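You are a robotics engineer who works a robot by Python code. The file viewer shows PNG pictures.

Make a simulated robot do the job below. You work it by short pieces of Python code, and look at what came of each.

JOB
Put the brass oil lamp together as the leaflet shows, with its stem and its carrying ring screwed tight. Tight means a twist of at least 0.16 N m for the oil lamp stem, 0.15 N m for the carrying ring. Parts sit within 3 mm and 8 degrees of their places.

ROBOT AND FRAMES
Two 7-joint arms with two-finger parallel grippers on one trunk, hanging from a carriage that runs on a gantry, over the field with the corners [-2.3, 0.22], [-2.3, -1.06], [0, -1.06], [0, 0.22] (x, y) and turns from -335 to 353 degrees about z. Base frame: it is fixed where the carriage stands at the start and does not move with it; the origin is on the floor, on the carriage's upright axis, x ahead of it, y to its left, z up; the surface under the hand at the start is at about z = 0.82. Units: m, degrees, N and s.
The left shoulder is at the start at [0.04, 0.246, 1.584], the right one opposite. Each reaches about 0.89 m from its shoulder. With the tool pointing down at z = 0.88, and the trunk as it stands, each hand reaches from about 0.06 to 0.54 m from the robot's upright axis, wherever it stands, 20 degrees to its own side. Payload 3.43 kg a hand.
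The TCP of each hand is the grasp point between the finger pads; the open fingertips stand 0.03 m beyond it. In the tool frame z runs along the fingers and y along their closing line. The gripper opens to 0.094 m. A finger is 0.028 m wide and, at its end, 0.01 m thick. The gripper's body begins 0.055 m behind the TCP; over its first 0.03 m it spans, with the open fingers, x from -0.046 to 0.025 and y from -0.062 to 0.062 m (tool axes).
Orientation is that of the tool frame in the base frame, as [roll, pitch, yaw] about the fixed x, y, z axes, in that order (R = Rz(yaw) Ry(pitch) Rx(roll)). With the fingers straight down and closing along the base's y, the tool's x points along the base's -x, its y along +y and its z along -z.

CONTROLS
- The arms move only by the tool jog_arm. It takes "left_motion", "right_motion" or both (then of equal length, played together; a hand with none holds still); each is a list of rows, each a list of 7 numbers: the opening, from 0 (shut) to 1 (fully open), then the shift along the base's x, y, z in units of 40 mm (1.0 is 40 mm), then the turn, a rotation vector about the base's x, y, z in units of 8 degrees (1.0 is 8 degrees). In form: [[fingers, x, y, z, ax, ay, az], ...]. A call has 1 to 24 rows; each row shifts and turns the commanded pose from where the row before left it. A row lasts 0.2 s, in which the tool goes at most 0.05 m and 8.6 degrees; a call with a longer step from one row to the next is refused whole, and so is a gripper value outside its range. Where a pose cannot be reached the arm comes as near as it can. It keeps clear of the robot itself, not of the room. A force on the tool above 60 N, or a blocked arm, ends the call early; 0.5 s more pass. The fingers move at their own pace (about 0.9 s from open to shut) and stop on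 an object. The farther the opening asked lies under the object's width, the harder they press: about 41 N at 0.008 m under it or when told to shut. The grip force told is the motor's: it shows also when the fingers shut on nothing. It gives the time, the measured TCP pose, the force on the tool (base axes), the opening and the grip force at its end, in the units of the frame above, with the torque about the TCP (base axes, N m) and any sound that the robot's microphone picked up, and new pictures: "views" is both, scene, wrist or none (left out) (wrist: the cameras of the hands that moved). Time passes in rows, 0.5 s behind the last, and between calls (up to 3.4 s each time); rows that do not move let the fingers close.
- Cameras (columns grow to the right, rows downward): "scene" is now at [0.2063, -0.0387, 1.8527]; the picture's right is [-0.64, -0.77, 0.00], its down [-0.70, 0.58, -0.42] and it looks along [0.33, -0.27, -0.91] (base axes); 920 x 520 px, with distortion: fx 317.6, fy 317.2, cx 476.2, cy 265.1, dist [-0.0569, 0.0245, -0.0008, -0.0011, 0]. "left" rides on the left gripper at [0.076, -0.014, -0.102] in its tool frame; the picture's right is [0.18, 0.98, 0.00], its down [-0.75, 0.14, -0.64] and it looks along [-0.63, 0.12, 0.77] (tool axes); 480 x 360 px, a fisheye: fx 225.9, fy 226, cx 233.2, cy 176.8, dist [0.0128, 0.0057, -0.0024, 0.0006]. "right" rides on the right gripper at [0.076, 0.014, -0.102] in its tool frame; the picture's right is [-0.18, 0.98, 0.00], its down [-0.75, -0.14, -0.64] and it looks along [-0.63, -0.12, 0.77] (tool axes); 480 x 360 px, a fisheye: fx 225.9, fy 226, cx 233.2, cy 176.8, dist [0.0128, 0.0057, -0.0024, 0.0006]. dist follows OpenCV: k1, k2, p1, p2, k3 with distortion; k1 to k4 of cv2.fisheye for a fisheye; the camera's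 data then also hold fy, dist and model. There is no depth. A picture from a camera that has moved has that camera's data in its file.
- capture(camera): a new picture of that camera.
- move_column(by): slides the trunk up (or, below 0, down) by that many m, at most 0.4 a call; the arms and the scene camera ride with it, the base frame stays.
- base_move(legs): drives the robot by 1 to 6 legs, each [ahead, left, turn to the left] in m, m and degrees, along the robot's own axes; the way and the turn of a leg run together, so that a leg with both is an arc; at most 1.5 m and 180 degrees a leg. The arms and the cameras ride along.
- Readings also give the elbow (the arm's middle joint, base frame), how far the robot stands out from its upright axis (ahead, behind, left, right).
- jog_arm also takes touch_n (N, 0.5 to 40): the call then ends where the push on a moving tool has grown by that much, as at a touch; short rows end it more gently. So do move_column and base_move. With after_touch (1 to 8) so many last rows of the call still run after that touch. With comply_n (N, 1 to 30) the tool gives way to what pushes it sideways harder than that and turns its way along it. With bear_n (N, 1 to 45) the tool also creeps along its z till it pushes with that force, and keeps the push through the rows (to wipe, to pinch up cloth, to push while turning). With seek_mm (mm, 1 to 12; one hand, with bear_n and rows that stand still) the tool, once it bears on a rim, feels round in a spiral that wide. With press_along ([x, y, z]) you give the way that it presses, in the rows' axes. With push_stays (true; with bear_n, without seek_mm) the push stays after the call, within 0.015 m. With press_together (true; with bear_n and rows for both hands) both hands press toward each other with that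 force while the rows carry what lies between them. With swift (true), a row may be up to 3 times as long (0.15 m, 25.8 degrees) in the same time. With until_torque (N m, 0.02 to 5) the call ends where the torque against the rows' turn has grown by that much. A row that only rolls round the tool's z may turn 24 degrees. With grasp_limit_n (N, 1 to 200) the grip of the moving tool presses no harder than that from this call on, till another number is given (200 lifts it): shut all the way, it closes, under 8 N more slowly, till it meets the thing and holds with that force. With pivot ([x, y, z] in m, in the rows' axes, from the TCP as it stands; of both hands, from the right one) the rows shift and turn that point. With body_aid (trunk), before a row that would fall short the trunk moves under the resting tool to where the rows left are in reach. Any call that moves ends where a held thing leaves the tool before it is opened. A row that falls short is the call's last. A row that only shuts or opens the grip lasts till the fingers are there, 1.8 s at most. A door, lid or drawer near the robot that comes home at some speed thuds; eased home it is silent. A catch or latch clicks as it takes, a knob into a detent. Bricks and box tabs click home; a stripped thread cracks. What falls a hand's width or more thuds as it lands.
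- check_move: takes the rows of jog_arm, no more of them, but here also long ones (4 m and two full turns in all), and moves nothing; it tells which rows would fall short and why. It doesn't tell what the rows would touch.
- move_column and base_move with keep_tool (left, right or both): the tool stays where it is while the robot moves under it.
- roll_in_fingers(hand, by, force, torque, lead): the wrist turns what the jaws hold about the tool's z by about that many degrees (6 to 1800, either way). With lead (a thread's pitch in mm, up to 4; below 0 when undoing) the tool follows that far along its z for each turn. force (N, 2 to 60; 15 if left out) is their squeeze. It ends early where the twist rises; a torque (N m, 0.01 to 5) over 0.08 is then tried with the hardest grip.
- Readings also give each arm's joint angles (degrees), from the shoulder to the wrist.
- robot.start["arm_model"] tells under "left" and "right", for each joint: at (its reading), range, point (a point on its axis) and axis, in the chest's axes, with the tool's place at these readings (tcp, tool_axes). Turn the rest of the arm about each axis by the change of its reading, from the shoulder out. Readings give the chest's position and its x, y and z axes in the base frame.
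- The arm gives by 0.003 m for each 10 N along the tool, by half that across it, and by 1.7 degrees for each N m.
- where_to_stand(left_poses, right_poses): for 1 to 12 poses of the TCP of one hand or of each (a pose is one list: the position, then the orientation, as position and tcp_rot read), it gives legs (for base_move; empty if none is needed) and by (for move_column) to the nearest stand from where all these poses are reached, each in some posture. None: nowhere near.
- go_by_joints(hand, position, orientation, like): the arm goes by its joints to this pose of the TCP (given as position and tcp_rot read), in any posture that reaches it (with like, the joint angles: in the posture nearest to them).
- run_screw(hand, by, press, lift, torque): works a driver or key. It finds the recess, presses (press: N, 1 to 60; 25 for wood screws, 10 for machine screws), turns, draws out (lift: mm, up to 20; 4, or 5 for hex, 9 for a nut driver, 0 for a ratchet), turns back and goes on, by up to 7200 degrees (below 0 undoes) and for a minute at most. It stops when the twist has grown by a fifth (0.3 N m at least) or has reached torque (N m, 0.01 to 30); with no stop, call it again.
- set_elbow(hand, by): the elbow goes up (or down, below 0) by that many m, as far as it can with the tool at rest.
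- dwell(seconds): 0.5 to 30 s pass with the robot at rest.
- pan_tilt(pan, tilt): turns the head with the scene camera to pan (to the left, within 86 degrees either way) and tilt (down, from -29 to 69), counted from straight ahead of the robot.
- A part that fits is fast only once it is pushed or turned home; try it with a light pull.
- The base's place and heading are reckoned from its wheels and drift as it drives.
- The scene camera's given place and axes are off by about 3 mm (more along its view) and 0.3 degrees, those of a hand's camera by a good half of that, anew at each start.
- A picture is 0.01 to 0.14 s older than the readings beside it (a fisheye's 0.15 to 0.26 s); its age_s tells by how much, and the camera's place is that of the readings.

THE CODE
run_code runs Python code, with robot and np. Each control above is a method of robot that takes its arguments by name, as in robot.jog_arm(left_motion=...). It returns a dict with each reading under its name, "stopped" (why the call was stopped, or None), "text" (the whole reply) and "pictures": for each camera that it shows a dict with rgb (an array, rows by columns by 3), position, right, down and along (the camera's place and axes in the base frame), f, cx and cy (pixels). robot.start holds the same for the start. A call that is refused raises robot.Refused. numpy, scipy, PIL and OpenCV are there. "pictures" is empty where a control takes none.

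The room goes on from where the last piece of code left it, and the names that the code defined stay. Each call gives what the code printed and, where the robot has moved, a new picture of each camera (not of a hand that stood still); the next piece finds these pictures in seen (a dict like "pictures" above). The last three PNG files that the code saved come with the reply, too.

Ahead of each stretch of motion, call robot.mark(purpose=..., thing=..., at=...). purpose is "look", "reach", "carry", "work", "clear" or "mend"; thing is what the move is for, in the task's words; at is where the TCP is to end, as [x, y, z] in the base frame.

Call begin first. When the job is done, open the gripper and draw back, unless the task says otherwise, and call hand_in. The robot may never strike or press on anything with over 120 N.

Request:
begin()

```text
The code runs in /workdir/runs/start0.
clock: 0.0
left_position: [0.4461, 0.127, 1.1183]
left_tcp_rot: [180.0, 0.0, 180.0]
left_wrist_force: [-0.3, -0.2, 1.5]
left_moment: [0.0, 0.0, 0.0]
left_finger_gap: 0.0938
left_gripper_force: 0.1
left_joint angles: [5.5, -1.5, -16.5, 98.5, 0.7, -104.2, 15.9]
left_elbow: [0.103, 0.2281, 1.247]
right_position: [0.449, -0.3524, 1.0922]
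right_tcp_rot: [-180.0, 0.0, 180.0]
right_wrist_force: [0.1, 0.2, 0.0]
right_moment: [0.01, -0.01, 0.01]
right_finger_gap: 0.0941
right_gripper_force: 0.0
right_joint angles: [5.2, 1.4, 14.3, 94.9, 0.7, -100.2, -15.0]
right_elbow: [0.1003, -0.2604, 1.2506]
trunk travel left (down, up): [-0.737, 0.044]
robot x, y, heading: [0.0029, -0.0028, -0.1]
stands out: [0.497, 0.094, 0.305, 0.415]
chest position: [-0.0013, -0.0004, 1.5836]
chest axes: [[1.0, 0.0, 0.0], [0.0, 1.0, 0.0], [0.0, 0.0, 1.0]]
head pan, tilt: [-39.6, 65.0]
at 0 s; pictures: scene, right, left
```

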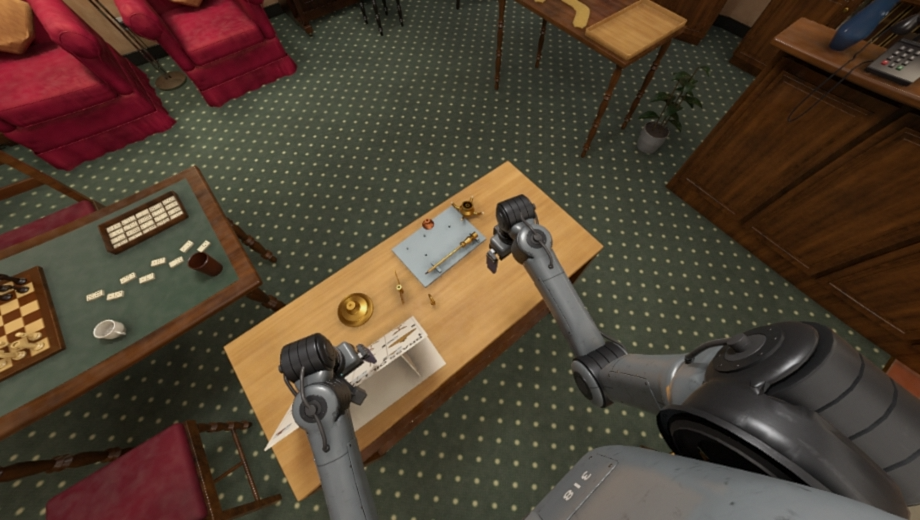

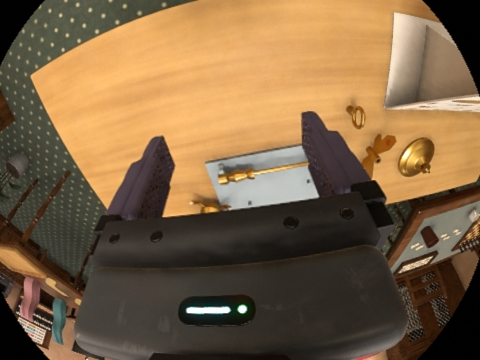

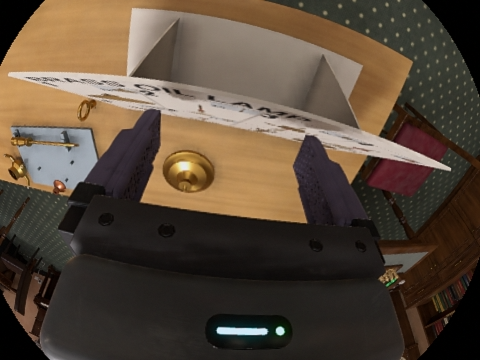

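```python
from PIL import Image
import cv2
print(robot.start.keys())
print(robot.start['text'])
P=robot.start['pictures']
for k,v in P.items():
    print(k,{a:(b if a!='rgb' else b.shape) for a,b in v.items()})
print(robot.start['arm_model'])
def crop(p,box,s,name):
    im=Image.fromarray(p['rgb']).crop(box)
    im=im.resize((int(im.width*s),int(im.height*s)),Image.LANCZOS); im.save(name)
crop(P['scene'],(250,150,550,460),4,'a.png')
crop(P['left'],(0,0,480,230),3,'b.png')
crop(P['right'],(160,60,480,240),4,'c.png')
```

```text
dict_keys(['stopped', 'text', 'clock', 'left_position', 'left_tcp_rot', 'left_wrist_force', 'left_moment', 'left_finger_gap', 'left_gripper_force', 'left_joint angles', 'left_elbow', 'right_position', 'right_tcp_rot', 'right_wrist_force', 'right_moment', 'right_finger_gap', 'right_gripper_force', 'right_joint angles', 'right_elbow', 'trunk travel left (down, up)', 'robot x, y, heading', 'stands out', 'chest position', 'chest axes', 'head pan, tilt', 'pictures', 'arm_model'])
clock: 0.0
left_position: [0.4461, 0.127, 1.1183]
left_tcp_rot: [180.0, 0.0, 180.0]
left_wrist_force: [-0.3, -0.2, 1.5]
left_moment: [0.0, 0.0, 0.0]
left_finger_gap: 0.0938
left_gripper_force: 0.1
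left_joint angles: [5.5, -1.5, -16.5, 98.5, 0.7, -104.2, 15.9]
left_elbow: [0.103, 0.2281, 1.247]
right_position: [0.449, -0.3524, 1.0922]
right_tcp_rot: [-180.0, 0.0, 180.0]
right_wrist_force: [0.1, 0.2, 0.0]
right_moment: [0.01, -0.01, 0.01]
right_finger_gap: 0.0941
right_gripper_force: 0.0
right_joint angles: [5.2, 1.4, 14.3, 94.9, 0.7, -100.2, -15.0]
right_elbow: [0.1003, -0.2604, 1.2506]
trunk travel left (down, up): [-0.737, 0.044]
robot x, y, heading: [0.0029, -0.0028, -0.1]
stands out: [0.497, 0.094, 0.305, 0.415]
chest position: [-0.0013, -0.0004, 1.5836]
chest axes: [[1.0, 0.0, 0.0], [0.0, 1.0, 0.0], [0.0, 0.0, 1.0]]
head pan, tilt: [-39.6, 65.0]
scene {'position': array([ 0.2063, -0.0387,  1.8527]), 'right': array([-0.6371, -0.7707,  0.    ]), 'down': array([-0.6983,  0.5773, -0.4233]), 'along': array([ 0.3262, -0.2697, -0.906 ]), 'f': 317.6, 'cx': 476.2, 'cy': 265.1, 'fy': 317.2, 'dist': array([-0.0569,  0.0245, -0.0008, -0.0011,  0.    ]), 'model': 'radial', 'age_s': 0.018, 'rgb': (520, 920, 3)}
right {'position': array([ 0.3738, -0.3384,  1.1973]), 'right': array([ 1.837e-01,  9.830e-01, -7.000e-04]), 'down': array([ 0.7533, -0.1404,  0.6424]), 'along': array([ 0.6314, -0.1186, -0.7663]), 'f': 225.9, 'cx': 233.2, 'cy': 176.8, 'fy': 226.0, 'dist': array([ 0.0128,  0.0057, -0.0024,  0.0006]), 'model': 'fisheye', 'age_s': 0.17, 'rgb': (360, 480, 3)}
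left {'position': array([0.369 , 0.1122, 1.2205]), 'right': array([-0.1845,  0.9828, -0.0014]), 'down': array([0.7533, 0.1423, 0.6421]), 'along': array([ 0.6313,  0.1174, -0.7666]), 'f': 225.9, 'cx': 233.2, 'cy': 176.8, 'fy': 226.0, 'dist': array([ 0.0128,  0.0057, -0.0024,  0.0006]), 'model': 'fisheye', 'age_s': 0.18, 'rgb': (360, 480, 3)}
{'left': {'at': [5.52, -1.47, -16.54, 98.47, 0.7, -104.18, 15.93], 'range': [[-66.0, 170.0], [-23.0, 147.0], [-147.0, 147.0], [2.0, 144.0], [-84.0, 84.0], [-115.0, 115.0], [-172.0, 172.0]], 'point': [[0.04, 0.1732, 0.0], [0.04, 0.2462, 0.0], [0.0498, 0.2436, -0.1011], [0.1024, 0.2286, -0.334], [0.3727, 0.1479, -0.295], [0.4456, 0.1271, -0.2758], [0.4456, 0.1271, -0.3308]], 'axis': [[0.0, -1.0, 0.0], [0.9954, 0.0, 0.0962], [-0.0962, 0.0256, 0.995], [-0.2858, -0.9583, -0.003], [-0.2356, 0.0672, 0.9695], [-0.2745, -0.9616, 0.0], [-0.0001, 0.0, 1.0]], 'slides': [False, False, False, False, False, False, False], 'tcp': [0.4456, 0.1271, -0.4658], 'tool_axes': [[-1.0, 0.0, -0.0001], [0.0, 1.0, 0.0], [0.0001, 0.0, -1.0]]}, 'right': {'at': [5.16, 1.41, 14.31, 94.85, 0.65, -100.19, -15.03], 'range': [[-66.0, 170.0], [-23.0, 147.0], [-147.0, 147.0], [2.0, 144.0], [-84.0, 84.0], [-115.0, 115.0], [-172.0, 172.0]], 'point': [[0.04, -0.1732, 0.0], [0.04, -0.2462, 0.0], [0.0491, -0.2487, -0.1012], [0.1006, -0.2623, -0.3344], [0.3758, -0.3328, -0.3151], [0.4501, -0.3528, -0.3012], [0.4501, -0.3527, -0.3562]], 'axis': [[0.0, -1.0, 0.0], [-0.9959, 0.0, -0.0899], [0.0899, -0.0247, -0.9956], [-0.2484, -0.9687, 0.0016], [0.1711, -0.0455, -0.9842], [-0.2592, -0.9658, -0.0004], [0.0003, 0.0004, -1.0]], 'slides': [False, False, False, False, False, False, False], 'tcp': [0.4502, -0.3527, -0.4912], 'tool_axes': [[-1.0, -0.0001, -0.0003], [-0.0001, 1.0, 0.0004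], [0.0003, 0.0004, -1.0]]}}
at 0 s; pictures: a.png, b.png, c.png
```

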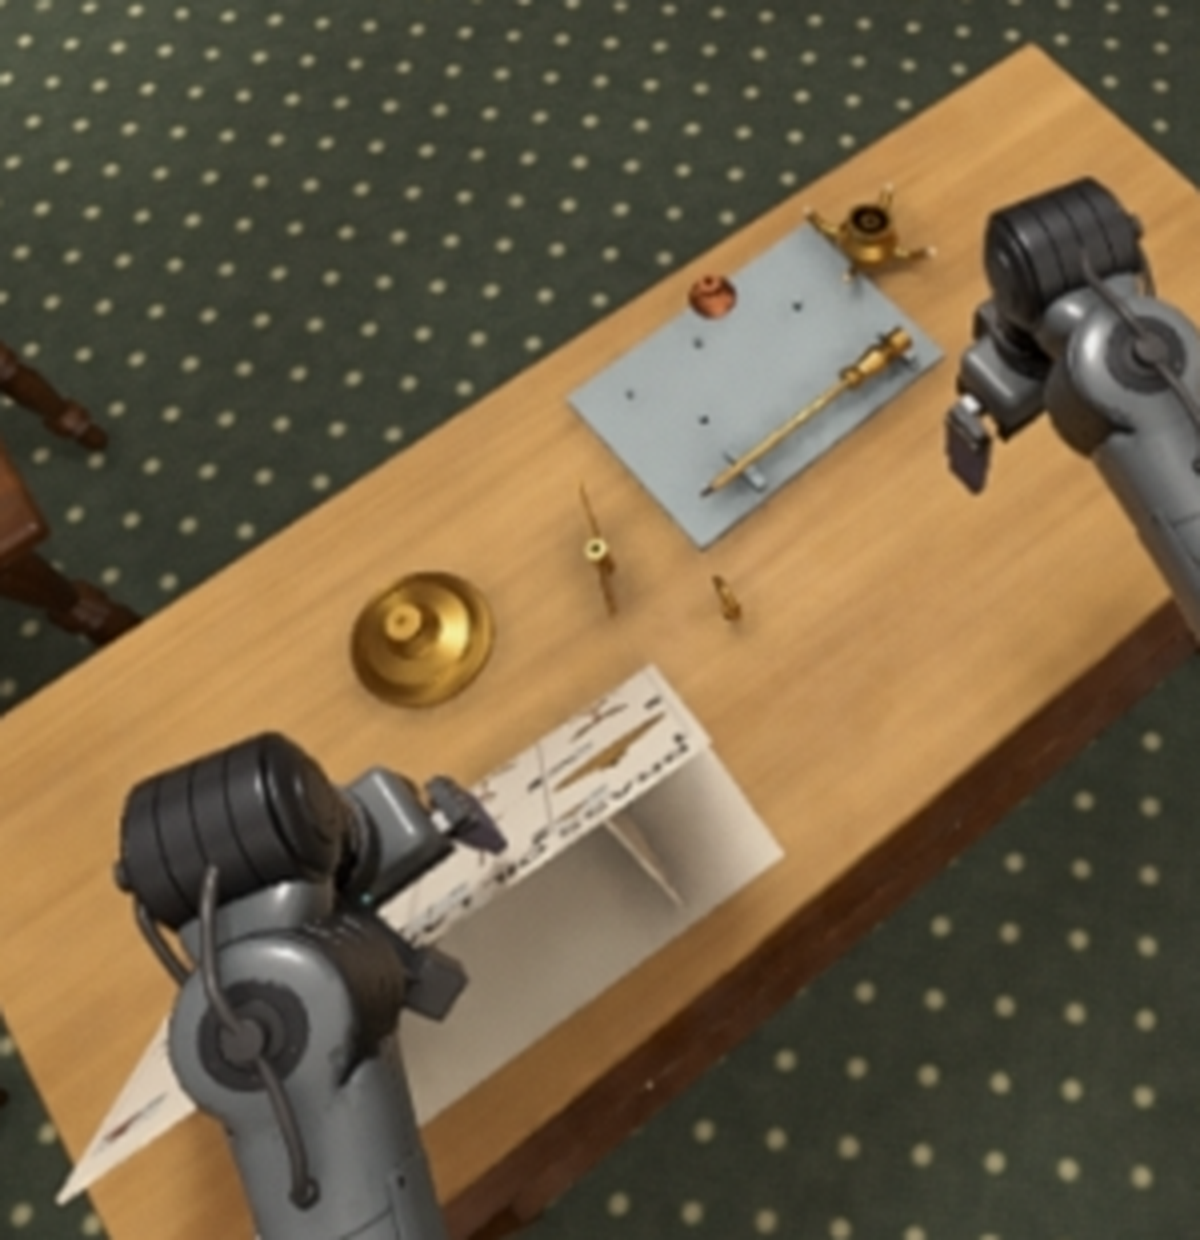

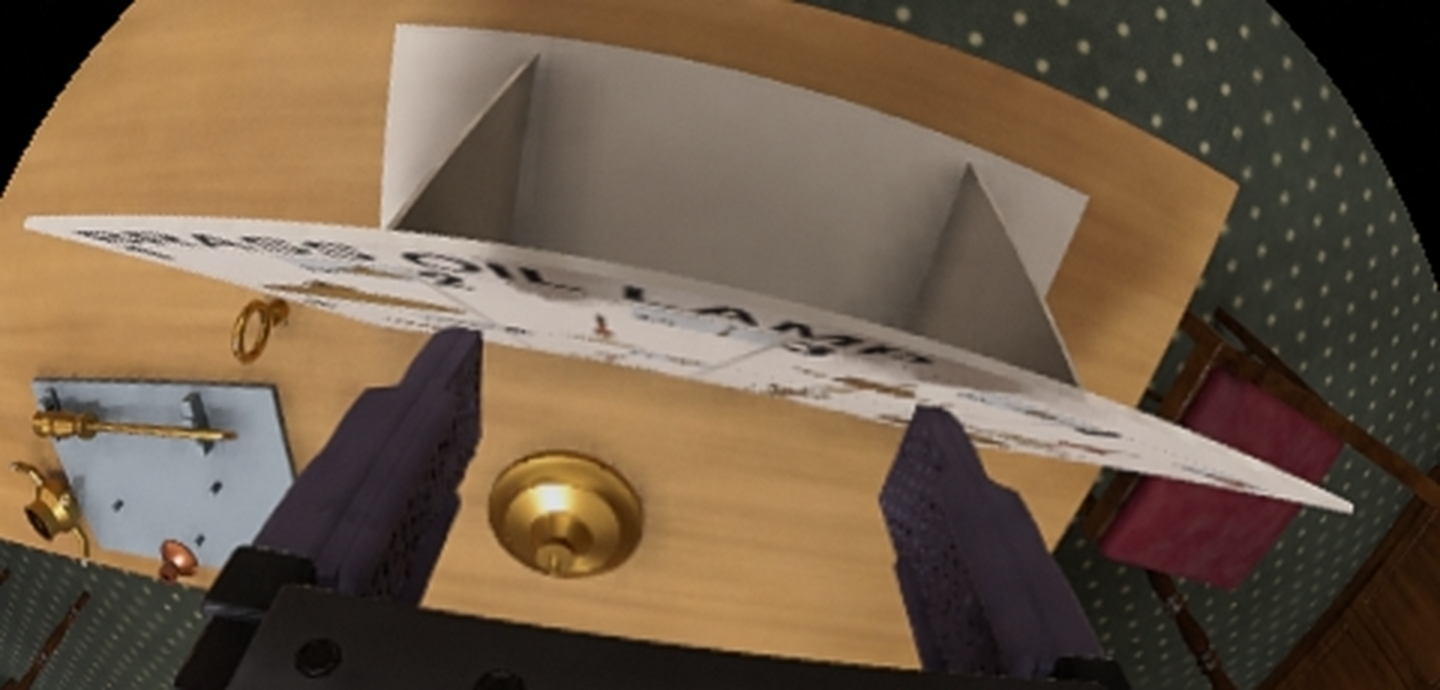

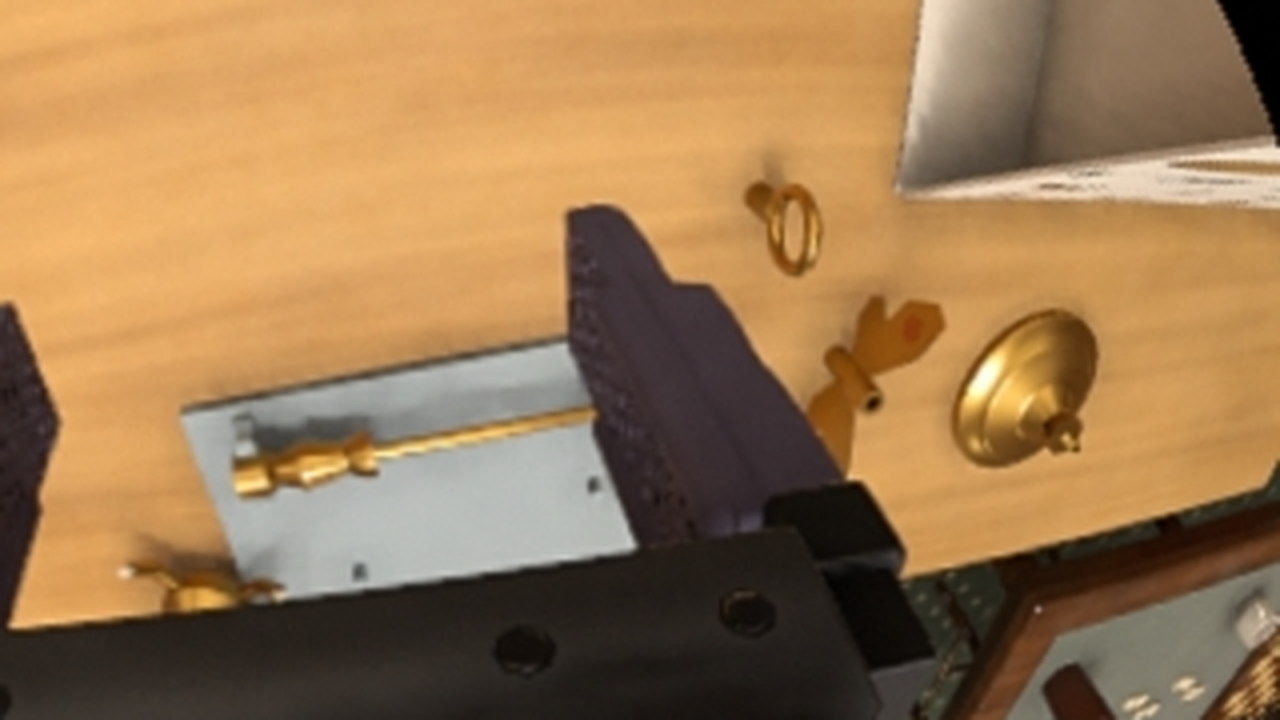

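```python
from scipy.spatial.transform import Rotation as Rot
from scipy.optimize import least_squares
np.set_printoptions(precision=4,suppress=True,linewidth=150)
def Kof(p): return np.array([[p['f'],0,p['cx']],[0,p['fy'],p['cy']],[0,0,1.]])
def Rof(p):
    M=np.stack([p['right'],p['down'],p['along']],1).astype(float)
    U,_,V=np.linalg.svd(M); return U@V
def ray(p,uv):
    uv=np.asarray(uv,float).reshape(-1,1,2)
    if p['model']=='fisheye':
        x=(uv[:,0,0]-p['cx'])/p['f']; y=(uv[:,0,1]-p['cy'])/p['fy']
        td=np.hypot(x,y); t=td.copy(); k=p['dist']
        for _ in range(20):
            t=td/(1+k[0]*t**2+k[1]*t**4+k[2]*t**6+k[3]*t**8)
        s=np.sin(t)/np.maximum(td,1e-9)
        d=np.stack([x*s,y*s,np.cos(t)],1)
    else:
        n=cv2.undistortPointsIter(uv,Kof(p),np.asarray(p['dist'],float),None,None,(3,100,1e-10))[:,0]
        d=np.c_[n,np.ones(len(n))]
    d=d@Rof(p).T; d/=np.linalg.norm(d,axis=1,keepdims=True)
    return d[0] if len(d)==1 else d
def proj(p,X):
    X=np.asarray(X,float); sh=X.shape
    c=(X.reshape(-1,3)-p['position'])@Rof(p)
    k=p['dist']
    if p['model']=='fisheye':
        r=np.hypot(c[:,0],c[:,1]); t=np.arctan2(r,c[:,2])
        td=t*(1+k[0]*t**2+k[1]*t**4+k[2]*t**6+k[3]*t**8)
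        s=td/np.maximum(r,1e-12); x=c[:,0]*s; y=c[:,1]*s
    else:
        a=c[:,0]/c[:,2]; b=c[:,1]/c[:,2]; r2=a*a+b*b
        q=1+k[0]*r2+k[1]*r2**2+k[4]*r2**3
        x=a*q+2*k[2]*a*b+k[3]*(r2+2*a*a); y=b*q+k[2]*(r2+2*b*b)+2*k[3]*a*b
    return np.stack([x*p['f']+p['cx'],y*p['fy']+p['cy']],1).reshape(sh[:-1]+(2,))
def onz(p,uv,z):
    d=ray(p,uv); o=np.asarray(p['position'])
    return o+d*((z-o[2])/d[...,2])[...,None]
def tri(obs):
    A=np.zeros((3,3));b=np.zeros(3)
    for p,uv in obs:
        d=ray(p,uv);M=np.eye(3)-np.outer(d,d);A+=M;b+=M@p['position']
    X=np.linalg.solve(A,b)
    r=least_squares(lambda X:np.concatenate([proj(p,X)-uv for p,uv in obs]),X)
    return r.x,r.fun.round(1)
S0,L0,R0=P['scene'],P['left'],P['right']
a=lambda x,y:(250+x/4-.5,150+y/4-.5)
b=lambda x,y:(x/3-.5,y/3-.5)
c=lambda x,y:(160+x/4-.5,60+y/4-.5)
print('foot top',tri([(S0,a(401,621)),(L0,b(556,570)),(R0,c(1073,445))]))
print('tray c near left',tri([(S0,a(703,548)),(L0,b(274,385))]))
print('tray c near right',tri([(S0,a(944,354)),(L0,b(33,381)),(R0,c(181,412))]))
print('leaf base near',tri([(S0,a(785,854)),(L0,b(396,25)),(R0,(393,12))]))
print('leaf base far',tri([(S0,a(652,664)),(R0,c(897,192))]))
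print('leaf top R',tri([(S0,a(711,745)),(L0,b(26,222))]))
print('leaf top L',tri([(S0,a(60,1200)),(L0,b(1352,510))]))
print('refl top',tri([(S0,a(596,549)),(R0,c(872,402))]))
print('ring',tri([(S0,a(724,592)),(R0,c(795,230)),(L0,b(251,331))]))
print('font top',tri([(S0,a(870,219)),(L0,b(38,522))]))
print('lid top',tri([(S0,a(711,283)),(L0,b(168,574))]))
print('stem tip',tri([(S0,a(702,493)),(L0,b(236,436))]))
print('stem base',tri([(S0,a(908,337)),(L0,b(35,424)),(R0,c(235,478))]))
for uv in [(224,346),(508,161),(603,246),(299,500)]: print(onz(S0,uv,.82))
```

```text
foot top (array([0.7062, 0.0723, 0.8764]), array([ 1.3, -0.1,  0.8,  0.2,  0.1,  0.4]))
tray c near left (array([ 0.6157, -0.1583,  0.829 ]), array([2. , 1.3, 0.5, 1.5]))
tray c near right (array([ 0.6305, -0.4445,  0.8297]), array([2.2, 0.8, 0.7, 0.6, 0.5, 0.6]))
leaf base near (array([ 0.3694, -0.0599,  0.8246]), array([ 2.5,  0.4,  0.5,  2. ,  0.7, -0.9]))
leaf base far (array([ 0.5659, -0.0616,  0.8153]), array([ 0.8,  1.5, -0.2,  1. ]))
leaf top R (array([ 0.4062, -0.055 ,  1.0924]), array([1.1, 1.3, 0.1, 0.6]))
leaf top L (array([0.4279, 0.3608, 1.086 ]), array([ 1.5,  2.3, -0.8,  1.2]))
refl top (array([ 0.667 , -0.0813,  0.8557]), array([ 0.2,  0.8, -0.2,  0.5]))
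ring (array([ 0.5565, -0.1475,  0.8611]), array([3.3, 1.7, 0.2, 0.3, 0.8, 1.7]))
font top (array([ 0.7663, -0.4659,  0.8743]), array([1.8, 1.1, 0.8, 1.5]))
lid top (array([ 0.8158, -0.3149,  0.8578]), array([1.6, 0.6, 0.7, 1.1]))
stem tip (array([ 0.6474, -0.1847,  0.8543]), array([2. , 1.2, 0.6, 1.4]))
stem base (array([ 0.6535, -0.4198,  0.8601]), array([2.1, 0.4, 0.8, 0.2, 0.5, 0.6]))
[0.8787 0.4795 0.82  ]
[ 0.87   -0.7638  0.82  ]
[ 0.3372 -0.7608  0.82  ]
[0.3391 0.478  0.82  ]
at 0 s; pictures: none, as the robot has not moved
```

```python
AM=robot.start['arm_model']
def fk(h,q,chest=np.array([0,0,1.5836]),head=0.):
    m=AM[h]; R=np.eye(3); t=np.zeros(3); pts=[]
    for i in range(7):
        p=np.array(m['point'][i]); ax=np.array(m['axis'][i]); ax=ax/np.linalg.norm(ax)
        pts.append(R@p+t)
        Ri=Rot.from_rotvec(ax*np.radians(q[i]-m['at'][i])).as_matrix()
        t=R@(p-Ri@p)+t; R=R@Ri
    tcp=R@np.array(m['tcp'])+t; T=R@np.array(m['tool_axes']).T
    H=Rot.from_euler('z',head,degrees=True).as_matrix()
    return H@tcp+chest,H@T,np.array(pts)@H.T+chest
def eul(R): return Rot.from_matrix(R).as_euler('xyz',degrees=True)
def mat(e): return Rot.from_euler('xyz',e,degrees=True).as_matrix()
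def RZ(a): return Rot.from_euler('z',a,degrees=True).as_matrix()
def RY(a): return Rot.from_euler('y',a,degrees=True).as_matrix()
def RX(a): return Rot.from_euler('x',a,degrees=True).as_matrix()
DOWN=np.diag([-1.,1,-1])
def tool(az,tilt,roll=0):
    # fingers lean from straight down toward azimuth az by tilt; roll 0: camera below/behind, 180: camera on top/ahead
    return RZ(az)@RY(-tilt)@DOWN@RZ(roll)
def ik(h,p,R,q0,chest,head=0.,w=0.002):
    lo,hi=np.array(AM[h]['range']).T
    q0=np.clip(np.array(q0,float),lo+.1,hi-.1)
    def f(q):
        a,T,_=fk(h,q,chest,head)
        return np.r_[(a-p)*100,Rot.from_matrix(T@R.T).as_rotvec()*20,w*(q-q0)]
    r=least_squares(f,q0,bounds=(lo,hi))
    return r.x,np.linalg.norm(r.fun[:3])*10,np.degrees(np.linalg.norm(r.fun[3:6])/20)
for h in('left','right'):
    print(fk(h,[0]*7,np.zeros(3)))
def rows_to(p0,R0,p1,R1,g,v=0.04,w=7.5,n=None,rv=None):
    d=np.array(p1)-p0
    if rv is None: rv=np.degrees(Rot.from_matrix(R1@R0.T).as_rotvec())
    if n is None: n=max(1,int(np.ceil(max(np.linalg.norm(d)/v,np.linalg.norm(rv)/w))))
    return [[g,*(d/n/.04),*(rv/n/8)] for _ in range(n)]
st=robot.start
r=robot.check_move(left_motion=rows_to(np.array(st['left_position']),DOWN,[.56,.15,1.13],tool(0,-20,170),1))
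print(r)
```

```text
(array([ 0.04  ,  0.2463, -0.89  ]), array([[-1.    ,  0.    ,  0.0001],
       [ 0.    ,  1.    ,  0.    ],
       [-0.0001,  0.    , -1.    ]]), array([[ 0.04  ,  0.1732,  0.    ],
       [ 0.04  ,  0.2462,  0.    ],
       [ 0.04  ,  0.2462, -0.1016],
       [ 0.0713,  0.2462, -0.3388],
       [ 0.04  ,  0.2462, -0.6218],
       [ 0.04  ,  0.2463, -0.7   ],
       [ 0.04  ,  0.2463, -0.755 ]]))
(array([ 0.04  , -0.2463, -0.89  ]), array([[-1.    ,  0.0001,  0.    ],
       [ 0.0001,  1.    , -0.    ],
       [-0.    , -0.    , -1.    ]]), array([[ 0.04  , -0.1732,  0.    ],
       [ 0.04  , -0.2462,  0.    ],
       [ 0.04  , -0.2462, -0.1016],
       [ 0.0713, -0.2462, -0.3388],
       [ 0.0399, -0.2462, -0.6218],
       [ 0.04  , -0.2463, -0.7   ],
       [ 0.04  , -0.2462, -0.755 ]]))
{'stopped': None, 'text': "left hand would fall short: row 2, 3, 4, 5, 6, 7, 8, 9, 10, 11, 12, 13, 14, 15, 16, 17, 18, 19, 20, 21, 22, 23 (row 2: the arm would meet the robot's body; short by 0.003 m and 4.0 degrees; another posture of the arm reaches the last pose; with body_aid the robot looks for a place from which the rows are in reach)", 'left hand would fall short': "row 2, 3, 4, 5, 6, 7, 8, 9, 10, 11, 12, 13, 14, 15, 16, 17, 18, 19, 20, 21, 22, 23 (row 2: the arm would meet the robot's body; short by 0.003 m and 4.0 degrees; another posture of the arm reaches the last pose; with body_aid the robot looks for a place from which the rows are in reach)", 'pictures': {}}
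at 0 s; pictures: scene
```

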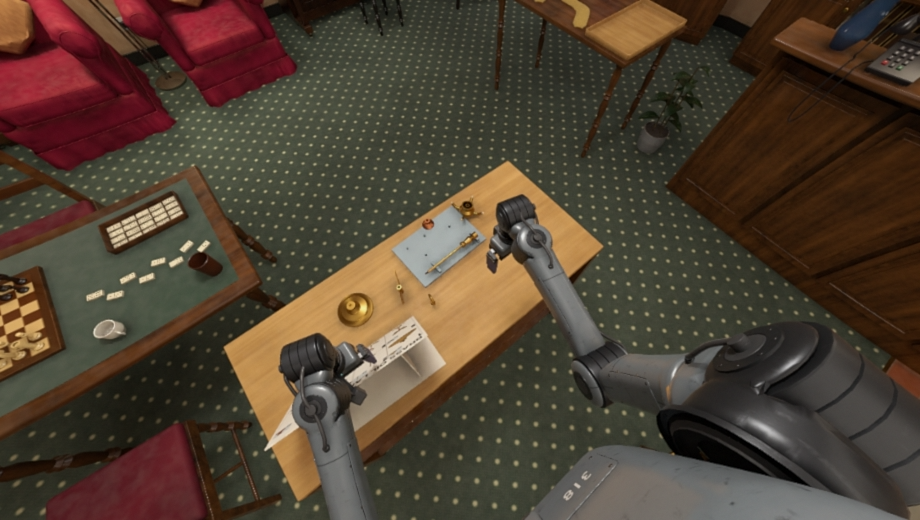

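```python
p0=np.array(st['left_position'])
def chk(**k):
    try: print(robot.check_move(**k)['text'])
    except Exception as e: print('EXC',e)
chk(left_motion=rows_to(p0,DOWN,[.56,.15,1.13],DOWN,1))
chk(left_motion=rows_to(p0,DOWN,[.56,.15,1.13],tool(0,0,170),1))
chk(left_motion=rows_to(p0,DOWN,[.56,.15,1.13],tool(0,0,-150),1))
chk(left_motion=rows_to(p0,DOWN,[.64,.15,1.11],tool(0,0,170),1))
chk(left_motion=rows_to(p0,DOWN,[.70,.07,1.11],tool(0,0,170),1))
for P_,R_ in [([.706,.072,1.10],tool(0,0,170)),([.62,.15,1.08],tool(0,-20,170))]:
    print(robot.where_to_stand(left_poses=[[*P_,*eul(R_)]])['text'])
print(robot.where_to_stand(left_poses=[[.706,.072,1.10,*eul(tool(0,0,170))]],right_poses=[[.65,-.38,.857,*eul(tool(90,0,0))],[.816,-.315,.85,*eul(tool(0,55,170))],[.766,-.466,.86,*eul(tool(0,55,170))]])['text'])
for z in (1.5836,1.45,1.35,1.28):
  for P_,R_ in [([.62,.15,1.08],tool(0,-20,170)),([.62,.15,1.05],tool(0,-10,170)),([.64,.15,1.03],tool(0,0,170))]:
    q,e1,e2=ik('left',P_,R_,[50,0,0,50,0,-100,-150],np.array([0,0,z]))
    print(z,P_,q.round(0),round(e1,1),round(e2,1),fk('left',q,np.array([0,0,z]))[2][3])
```

```text
every row is in reach
left hand would fall short: row 3, 4, 5, 6, 7, 8, 9, 10, 11, 12, 13, 14, 15, 16, 17, 18, 19, 20, 21, 22, 23 (row 3: the arm would meet the robot's body; short by 0.005 m and 7.0 degrees; another posture of the arm reaches the last pose; with body_aid the robot looks for a place from which the rows are in reach)
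every row is in reach
left hand would fall short: row 3, 4, 5, 6, 7, 8, 9, 10, 11, 12, 13, 14, 15, 16, 17, 18, 19, 20, 21, 22, 23 (row 3: the arm would meet the robot's body; short by 0.003 m and 3.0 degrees; another posture of the arm reaches the last pose; with body_aid the robot looks for a place from which the rows are in reach)
left hand would fall short: row 4, 5, 6, 7, 8, 9, 10, 11, 12, 13, 14, 15, 16, 17, 18, 19, 20, 21, 22, 23 (row 4: the arm would meet the robot's body; short by 0.009 m and 6.0 degrees; the last pose is in reach with the trunk moved by -0.15 m; with body_aid the robot looks for a place from which the rows are in reach)
legs: [[0.0, 0.0, -30.0]]
by: -0.3
legs: [[0.0, 0.0, -30.0]]
by: -0.2
legs: None
by: None
1.5836 [0.62, 0.15, 1.08] [  58.   -7.   -2.   10.   -0.  -84. -162.] 13.7 3.7 [0.3407 0.2013 1.431 ]
1.5836 [0.62, 0.15, 1.05] [  55.   -7.   -3.   10.   -0.  -74. -162.] 4.4 1.1 [0.333  0.2002 1.4169]
1.5836 [0.64, 0.15, 1.03] [  53.   -7.   -5.   10.   -0.  -63. -161.] 3.2 0.7 [0.3278 0.2001 1.408 ]
1.45 [0.62, 0.15, 1.08] [  53.   -8.   -0.   40.   -5. -113. -157.] 0.0 0.0 [0.3263 0.1993 1.2722]
1.45 [0.62, 0.15, 1.05] [  44.   -7.   -3.   52.   -6. -106. -157.] 0.0 0.0 [0.2947 0.2027 1.2287]
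1.45 [0.64, 0.15, 1.03] [  41.   -6.   -6.   55.   -6.  -96. -156.] 0.0 0.0 [0.2827 0.2092 1.2144]
1.35 [0.62, 0.15, 1.08] [  79.   -3.   23.    2.  -65. -115. -101.] 1.6 0.0 [0.3779 0.2399 1.3109]
1.35 [0.62, 0.15, 1.05] [  47.   -7.   -5.   60.   -0. -115. -161.] 17.9 2.9 [0.3082 0.1999 1.1458]
1.35 [0.64, 0.15, 1.03] [  43.   -7.   -4.   66.   -6. -110. -156.] 0.0 0.0 [0.2938 0.2029 1.1275]
1.28 [0.62, 0.15, 1.08] [  86.  -10.   -2.    2.   12. -115. -172.] 27.3 6.4 [0.3749 0.1871 1.2897]
1.28 [0.62, 0.15, 1.05] [  54.   -8.   -4.   58.    0. -115. -161.] 49.2 7.0 [0.3293 0.1966 1.108 ]
1.28 [0.64, 0.15, 1.03] [  48.   -7.   -6.   69.   -0. -115. -161.] 9.7 2.3 [0.309  0.203  1.0763]
at 0 s; pictures: scene
```

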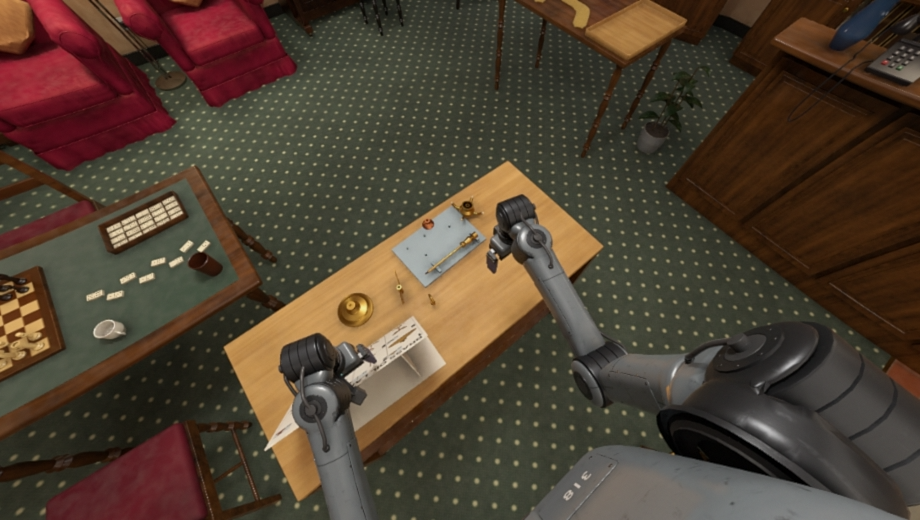

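```python
from PIL import ImageDraw
CAM={}
for h in('left','right'):
    p=P[h]; T=mat(st[h+'_tcp_rot']); 
    sg=1 if h=='left' else -1
    CAM[h]=(np.array([.076,-.014*sg,-.102]),T.T@Rof(p))
def vcam(h,p,R):
    d=dict(P[h]); M=R@CAM[h][1]
    d.update(position=np.array(p)+R@CAM[h][0],right=M[:,0],down=M[:,1],along=M[:,2]); return d
LF=np.array([[.406,-.055,1.092],[.428,.361,1.088],[.585,.355,.822],[.564,-.062,.822]])
def poly(pts,n=20,closed=True):
    pts=list(pts)+([pts[0]] if closed else [])
    return np.concatenate([np.linspace(pts[i],pts[i+1],n) for i in range(len(pts)-1)])
cands=[([.60,.15,1.06],tool(0,-15,-160)),([.58,.15,1.08],tool(0,-25,-160)),([.60,.18,1.04],tool(0,-15,-160)),([.60,.12,1.04],tool(0,-15,-160)),([.59,.19,1.07],tool(0,-22,-163)),([.59,.16,1.05],tool(0,-22,-160))]
W=Image.new('RGB',(1440,720))
for i,(p_,R_) in enumerate(cands):
    im=Image.fromarray(L0['rgb']); d=ImageDraw.Draw(im)
    d.line([tuple(x) for x in proj(vcam('left',p_,R_),poly(LF))],fill='red',width=2)
    W.paste(im,(i%3*480,i//3*360))
    q,e1,e2=ik('left',p_,R_,[50,0,0,50,0,-100,150],np.array([0,0,1.5836]))
    print(q.round(0),round(e1,1),round(e2,1)); chk(left_motion=rows_to(p0,DOWN,p_,R_,1))
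W.save('a.png')
```

```text
[ 55.  -8.  -3.  11.   0. -81. 168.] 0.8 0.2
every row is in reach
[ 56.  -8.  -1.  10.   0. -91. 168.] 3.7 1.0
left hand would fall short: row 22 (row 22: the arm is stretched; short by 0.006 m and 5.0 degrees; the last pose is in reach with the trunk moved by -0.05 m; with body_aid the robot looks for a place from which the rows are in reach)
[ 54.  -5.  -2.  10.   0. -78. 165.] 4.3 1.1
left hand would fall short: row 22 (row 22: the arm is stretched; short by 0.008 m and 6.0 degrees; the last pose is in reach with the trunk moved by -0.15 m; with body_aid the robot looks for a place from which the rows are in reach)
[ 54. -10.  -4.  10.   0. -77. 170.] 8.8 2.3
left hand would fall short: row 21, 22 (row 21: the arm is stretched; short by 0.008 m and 6.0 degrees; the last pose is in reach with the trunk moved by -0.05 m; with body_aid the robot looks for a place from which the rows are in reach)
[ 56.  -4.  -1.  10.   0. -88. 167.] 3.3 0.9
left hand would fall short: row 22 (row 22: the arm is stretched; short by 0.005 m and 4.0 degrees; the last pose is in reach with the trunk moved by -0.15 m; with body_aid the robot looks for a place from which the rows are in reach)
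[ 55.  -7.  -2.  10.   0. -84. 167.] 10.1 2.7
left hand would fall short: row 21, 22 (row 21: the arm is stretched; short by 0.007 m and 6.0 degrees; the last pose is in reach with the trunk moved by -0.05 m; with body_aid the robot looks for a place from which the rows are in reach)
at 0 s; pictures: scene, a.png
```

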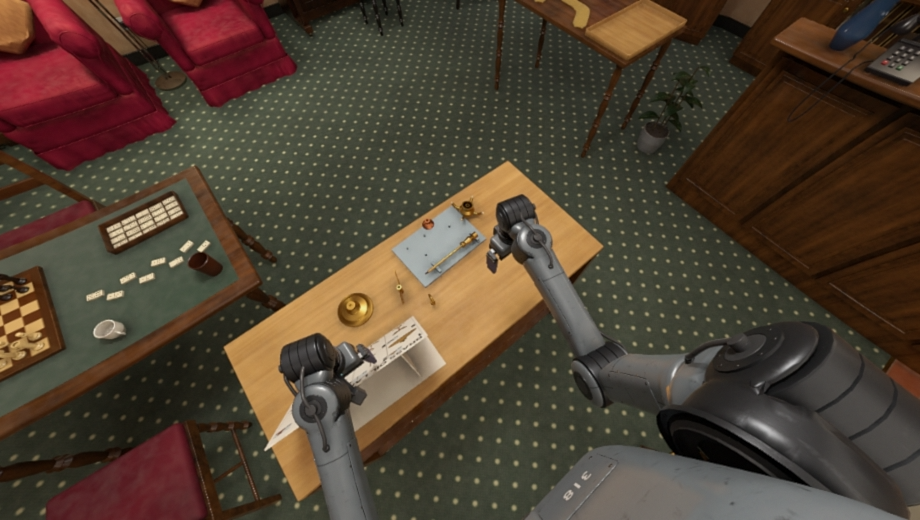

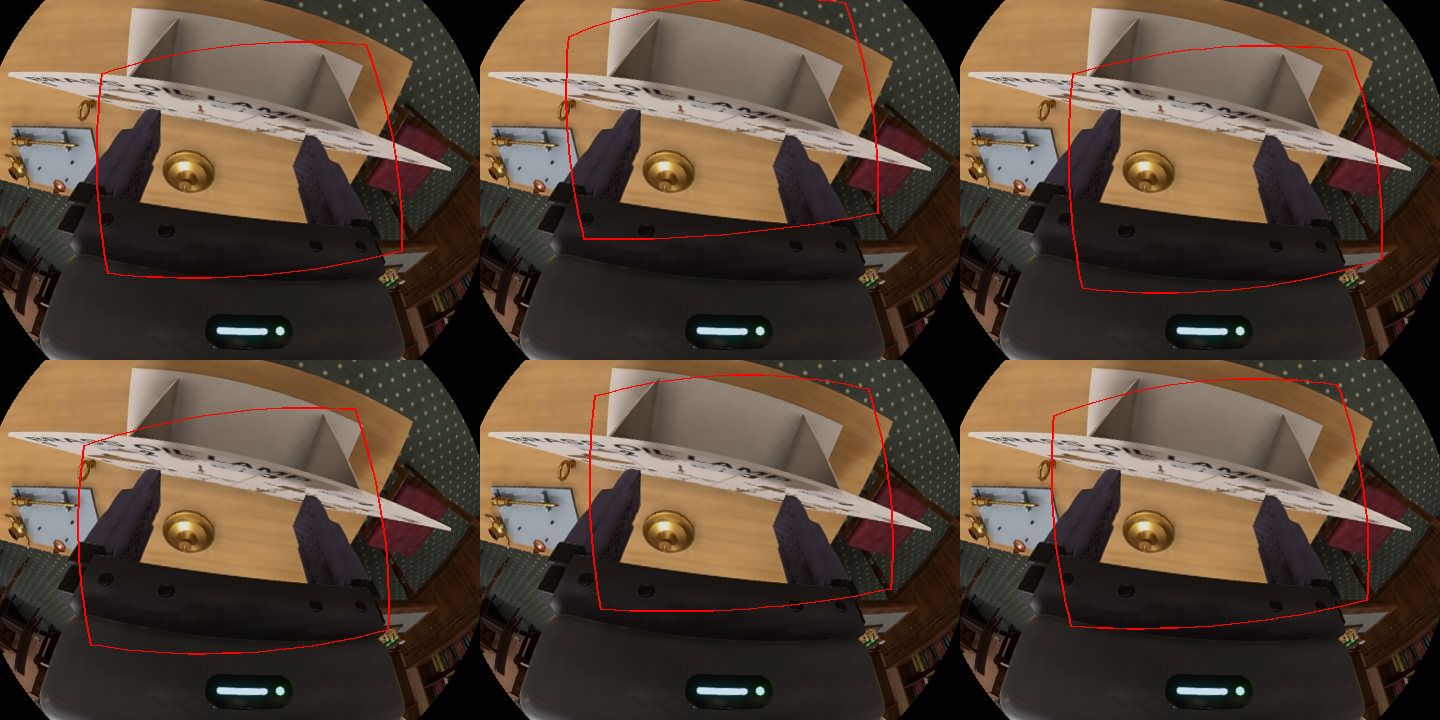

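```python
from scipy.spatial.transform import Slerp
from scipy.interpolate import PchipInterpolator
last=robot.start
CMD={h:[np.array(st[h+'_position']),mat(st[h+'_tcp_rot'])] for h in('left','right')}
def meas(h): return np.array(last[h+'_position']),mat(last[h+'_tcp_rot'])
def poses_rows(ps,Rs,g):
    gs=np.broadcast_to(g,(len(ps)-1,))
    return [[float(gs[i]),*((ps[i+1]-ps[i])/.04).tolist(),*(np.degrees(Rot.from_matrix(Rs[i+1]@Rs[i].T).as_rotvec())/8).tolist()] for i in range(len(ps)-1)]
def path(start,wps,v=.035,w=7.8,n=None):
    ps=[np.array(start[0],float)]+[np.array(x[0],float) for x in wps]; Rs=[start[1]]+[x[1] for x in wps]
    c=[0]
    for i in range(len(ps)-1):
        c.append(c[-1]+max(np.linalg.norm(ps[i+1]-ps[i])/v,np.degrees(Rot.from_matrix(Rs[i+1]@Rs[i].T).magnitude())/w,1e-3))
    if n is None: n=int(np.ceil(c[-1]))
    t=np.linspace(0,c[-1],n+1); t[-1]=c[-1]
    return PchipInterpolator(c,np.array(ps))(t),Slerp(c,Rot.from_matrix(np.array(Rs)))(t).as_matrix()
def show(r,hs=('left','right')):
    global last; last={**last,**r}
    print('stopped:',r['stopped'])
    for l in r['text'].split('\n'):
        if l.startswith(('chest axes','stands out','head pan','trunk travel')): continue
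        if l.startswith('left_') and 'left' not in hs: continue
        if l.startswith('right_') and 'right' not in hs: continue
        print(' ',l)
ps,Rs=path(CMD['left'],[([.51,.135,1.135],tool(0,-5,-50)),([.555,.15,1.115],tool(0,-26,-160))])
rows=poses_rows(ps,Rs,1); print(len(rows)); t=robot.check_move(left_motion=rows)['text']; print(t)
if t.startswith('every'):
    robot.mark(purpose='look',thing='leaflet',at=ps[-1].tolist())
    r=robot.jog_arm(left_motion=rows); show(r)
    L1=robot.capture(camera='left')['pictures']['left']
def rect(p,quad,w,h,name=None):
    u,v=np.meshgrid(np.linspace(-.03,1.03,w),np.linspace(-.03,1.03,h))
    X=(quad[0]*((1-u)*(1-v))[...,None]+quad[1]*(u*(1-v))[...,None]+quad[2]*(u*v)[...,None]+quad[3]*((1-u)*v)[...,None])
    m=proj(p,X).astype(np.float32)
    im=cv2.remap(p['rgb'],m[...,0],m[...,1],cv2.INTER_CUBIC)
    if name: Image.fromarray(im).save(name)
    return im
rect(L1,LF,1260,930,'a.png');
```

```text
21
every row is in reach
stopped: None
  clock: 4.7
  left_position: [0.5527, 0.15, 1.114]
  left_tcp_rot: [170.6, 24.3, -22.1]
  left_wrist_force: [0.2, -0.7, -0.9]
  left_moment: [-0.01, 0.04, 0.01]
  left_finger_gap: 0.0938
  left_gripper_force: 0.0
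  left_joint angles: [50.3, -10.3, -14.5, 24.5, 48.2, -105.8, 126.3]
  left_elbow: [0.3128, 0.1786, 1.396]
  right_position: [0.4488, -0.3524, 1.0921]
  right_tcp_rot: [-180.0, 0.0, 180.0]
  right_wrist_force: [0.1, 0.3, -0.6]
  right_moment: [0.01, 0.01, -0.01]
  right_finger_gap: 0.0941
  right_gripper_force: 0.1
  right_joint angles: [5.2, 1.4, 14.3, 94.9, 0.7, -100.2, -15.0]
  right_elbow: [0.1003, -0.2604, 1.2506]
  left joints allow a turn about the tool's z of: [150.0, -50.0]
  robot x, y, heading: [0.0029, -0.0028, -0.1]
  chest position: [-0.0014, -0.0004, 1.5836]
at 5 s; pictures: scene, left, a.png
```

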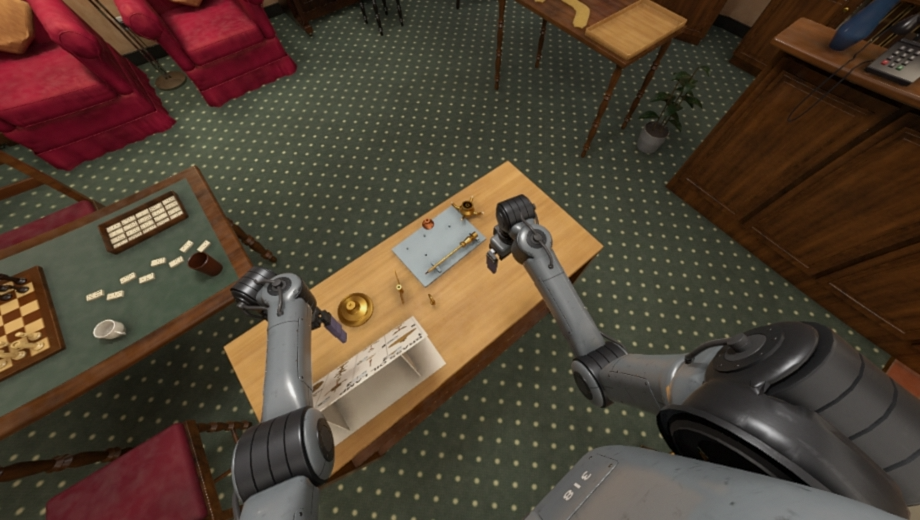

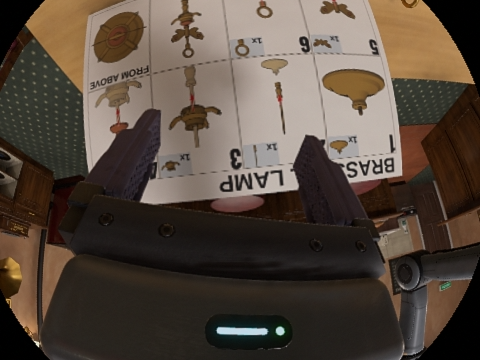

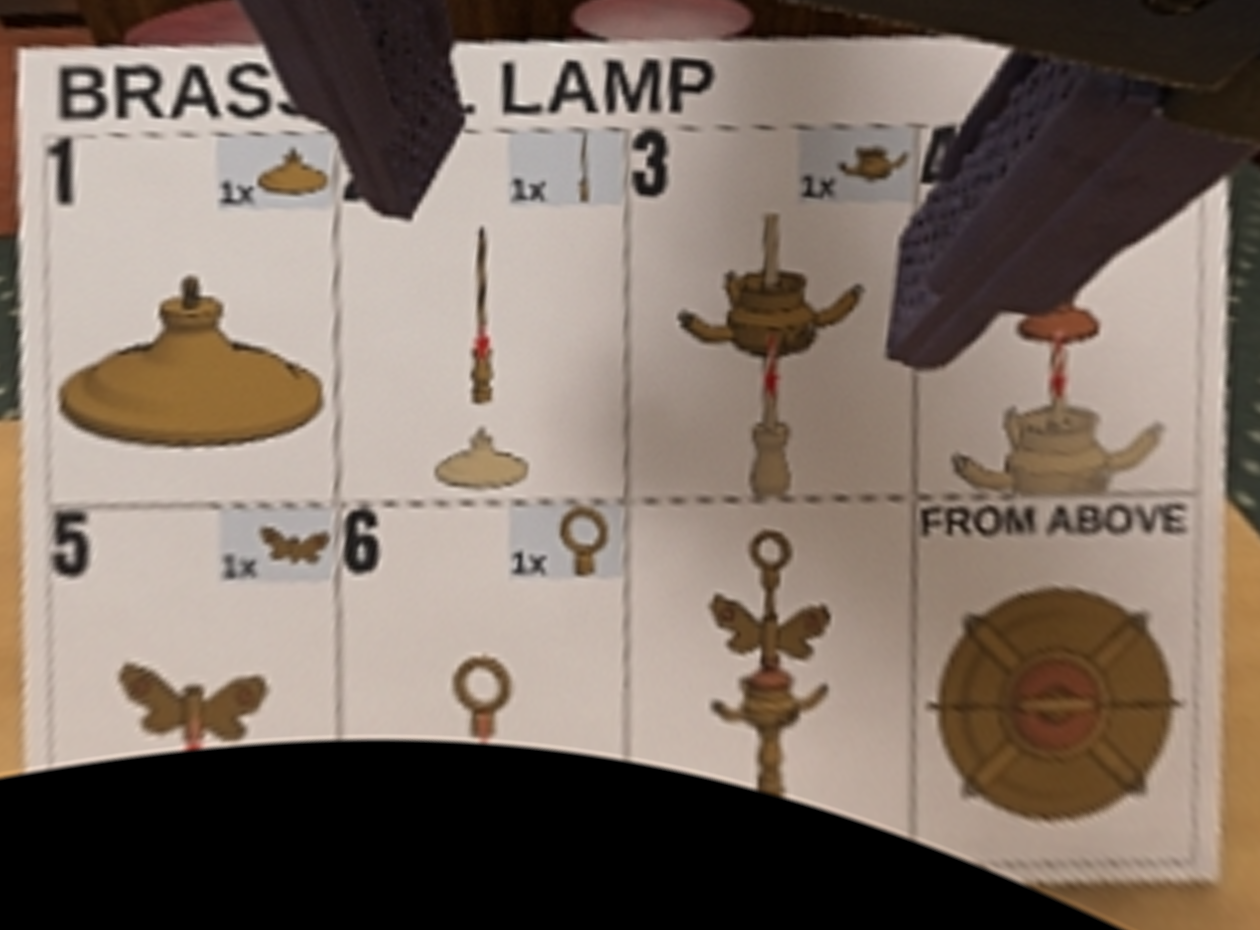

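```python
PICS={}
def cap(cam,n=4,name=None):
    rs=[robot.capture(camera=cam) for _ in range(n)]
    ps=[r['pictures'][cam] for r in rs]
    d=dict(ps[-1]); d['rgb']=np.mean([p['rgb'].astype(float) for p in ps],0).round().astype(np.uint8)
    if cam!='scene':
        r=rs[-1]
        if cam+'_position' in r: d['tcp']=(np.array(r[cam+'_position']),mat(r[cam+'_tcp_rot']))
        else: d['tcp']=meas(cam)
    d['cam']=cam
    if name: PICS[name]=d
    return d
print(robot.capture(camera='left')['text'])
L1=cap('left',8,'L1'); S1=cap('scene',8,'S1'); R1=cap('right',8,'R1')
im=rect(L1,LF,2520,1860)
Image.fromarray(im[240:1000,80:1850]).save('a.png')
Image.fromarray(im[980:1760,660:2450]).save('b.png')
crop(S1,(320,180,500,340),7,'c.png')
print(onz(S1,(668,187),0))
```

```text
taken
[ 0.4565 -2.102   0.    ]
at 5 s; pictures: a.png, b.png, c.png
```

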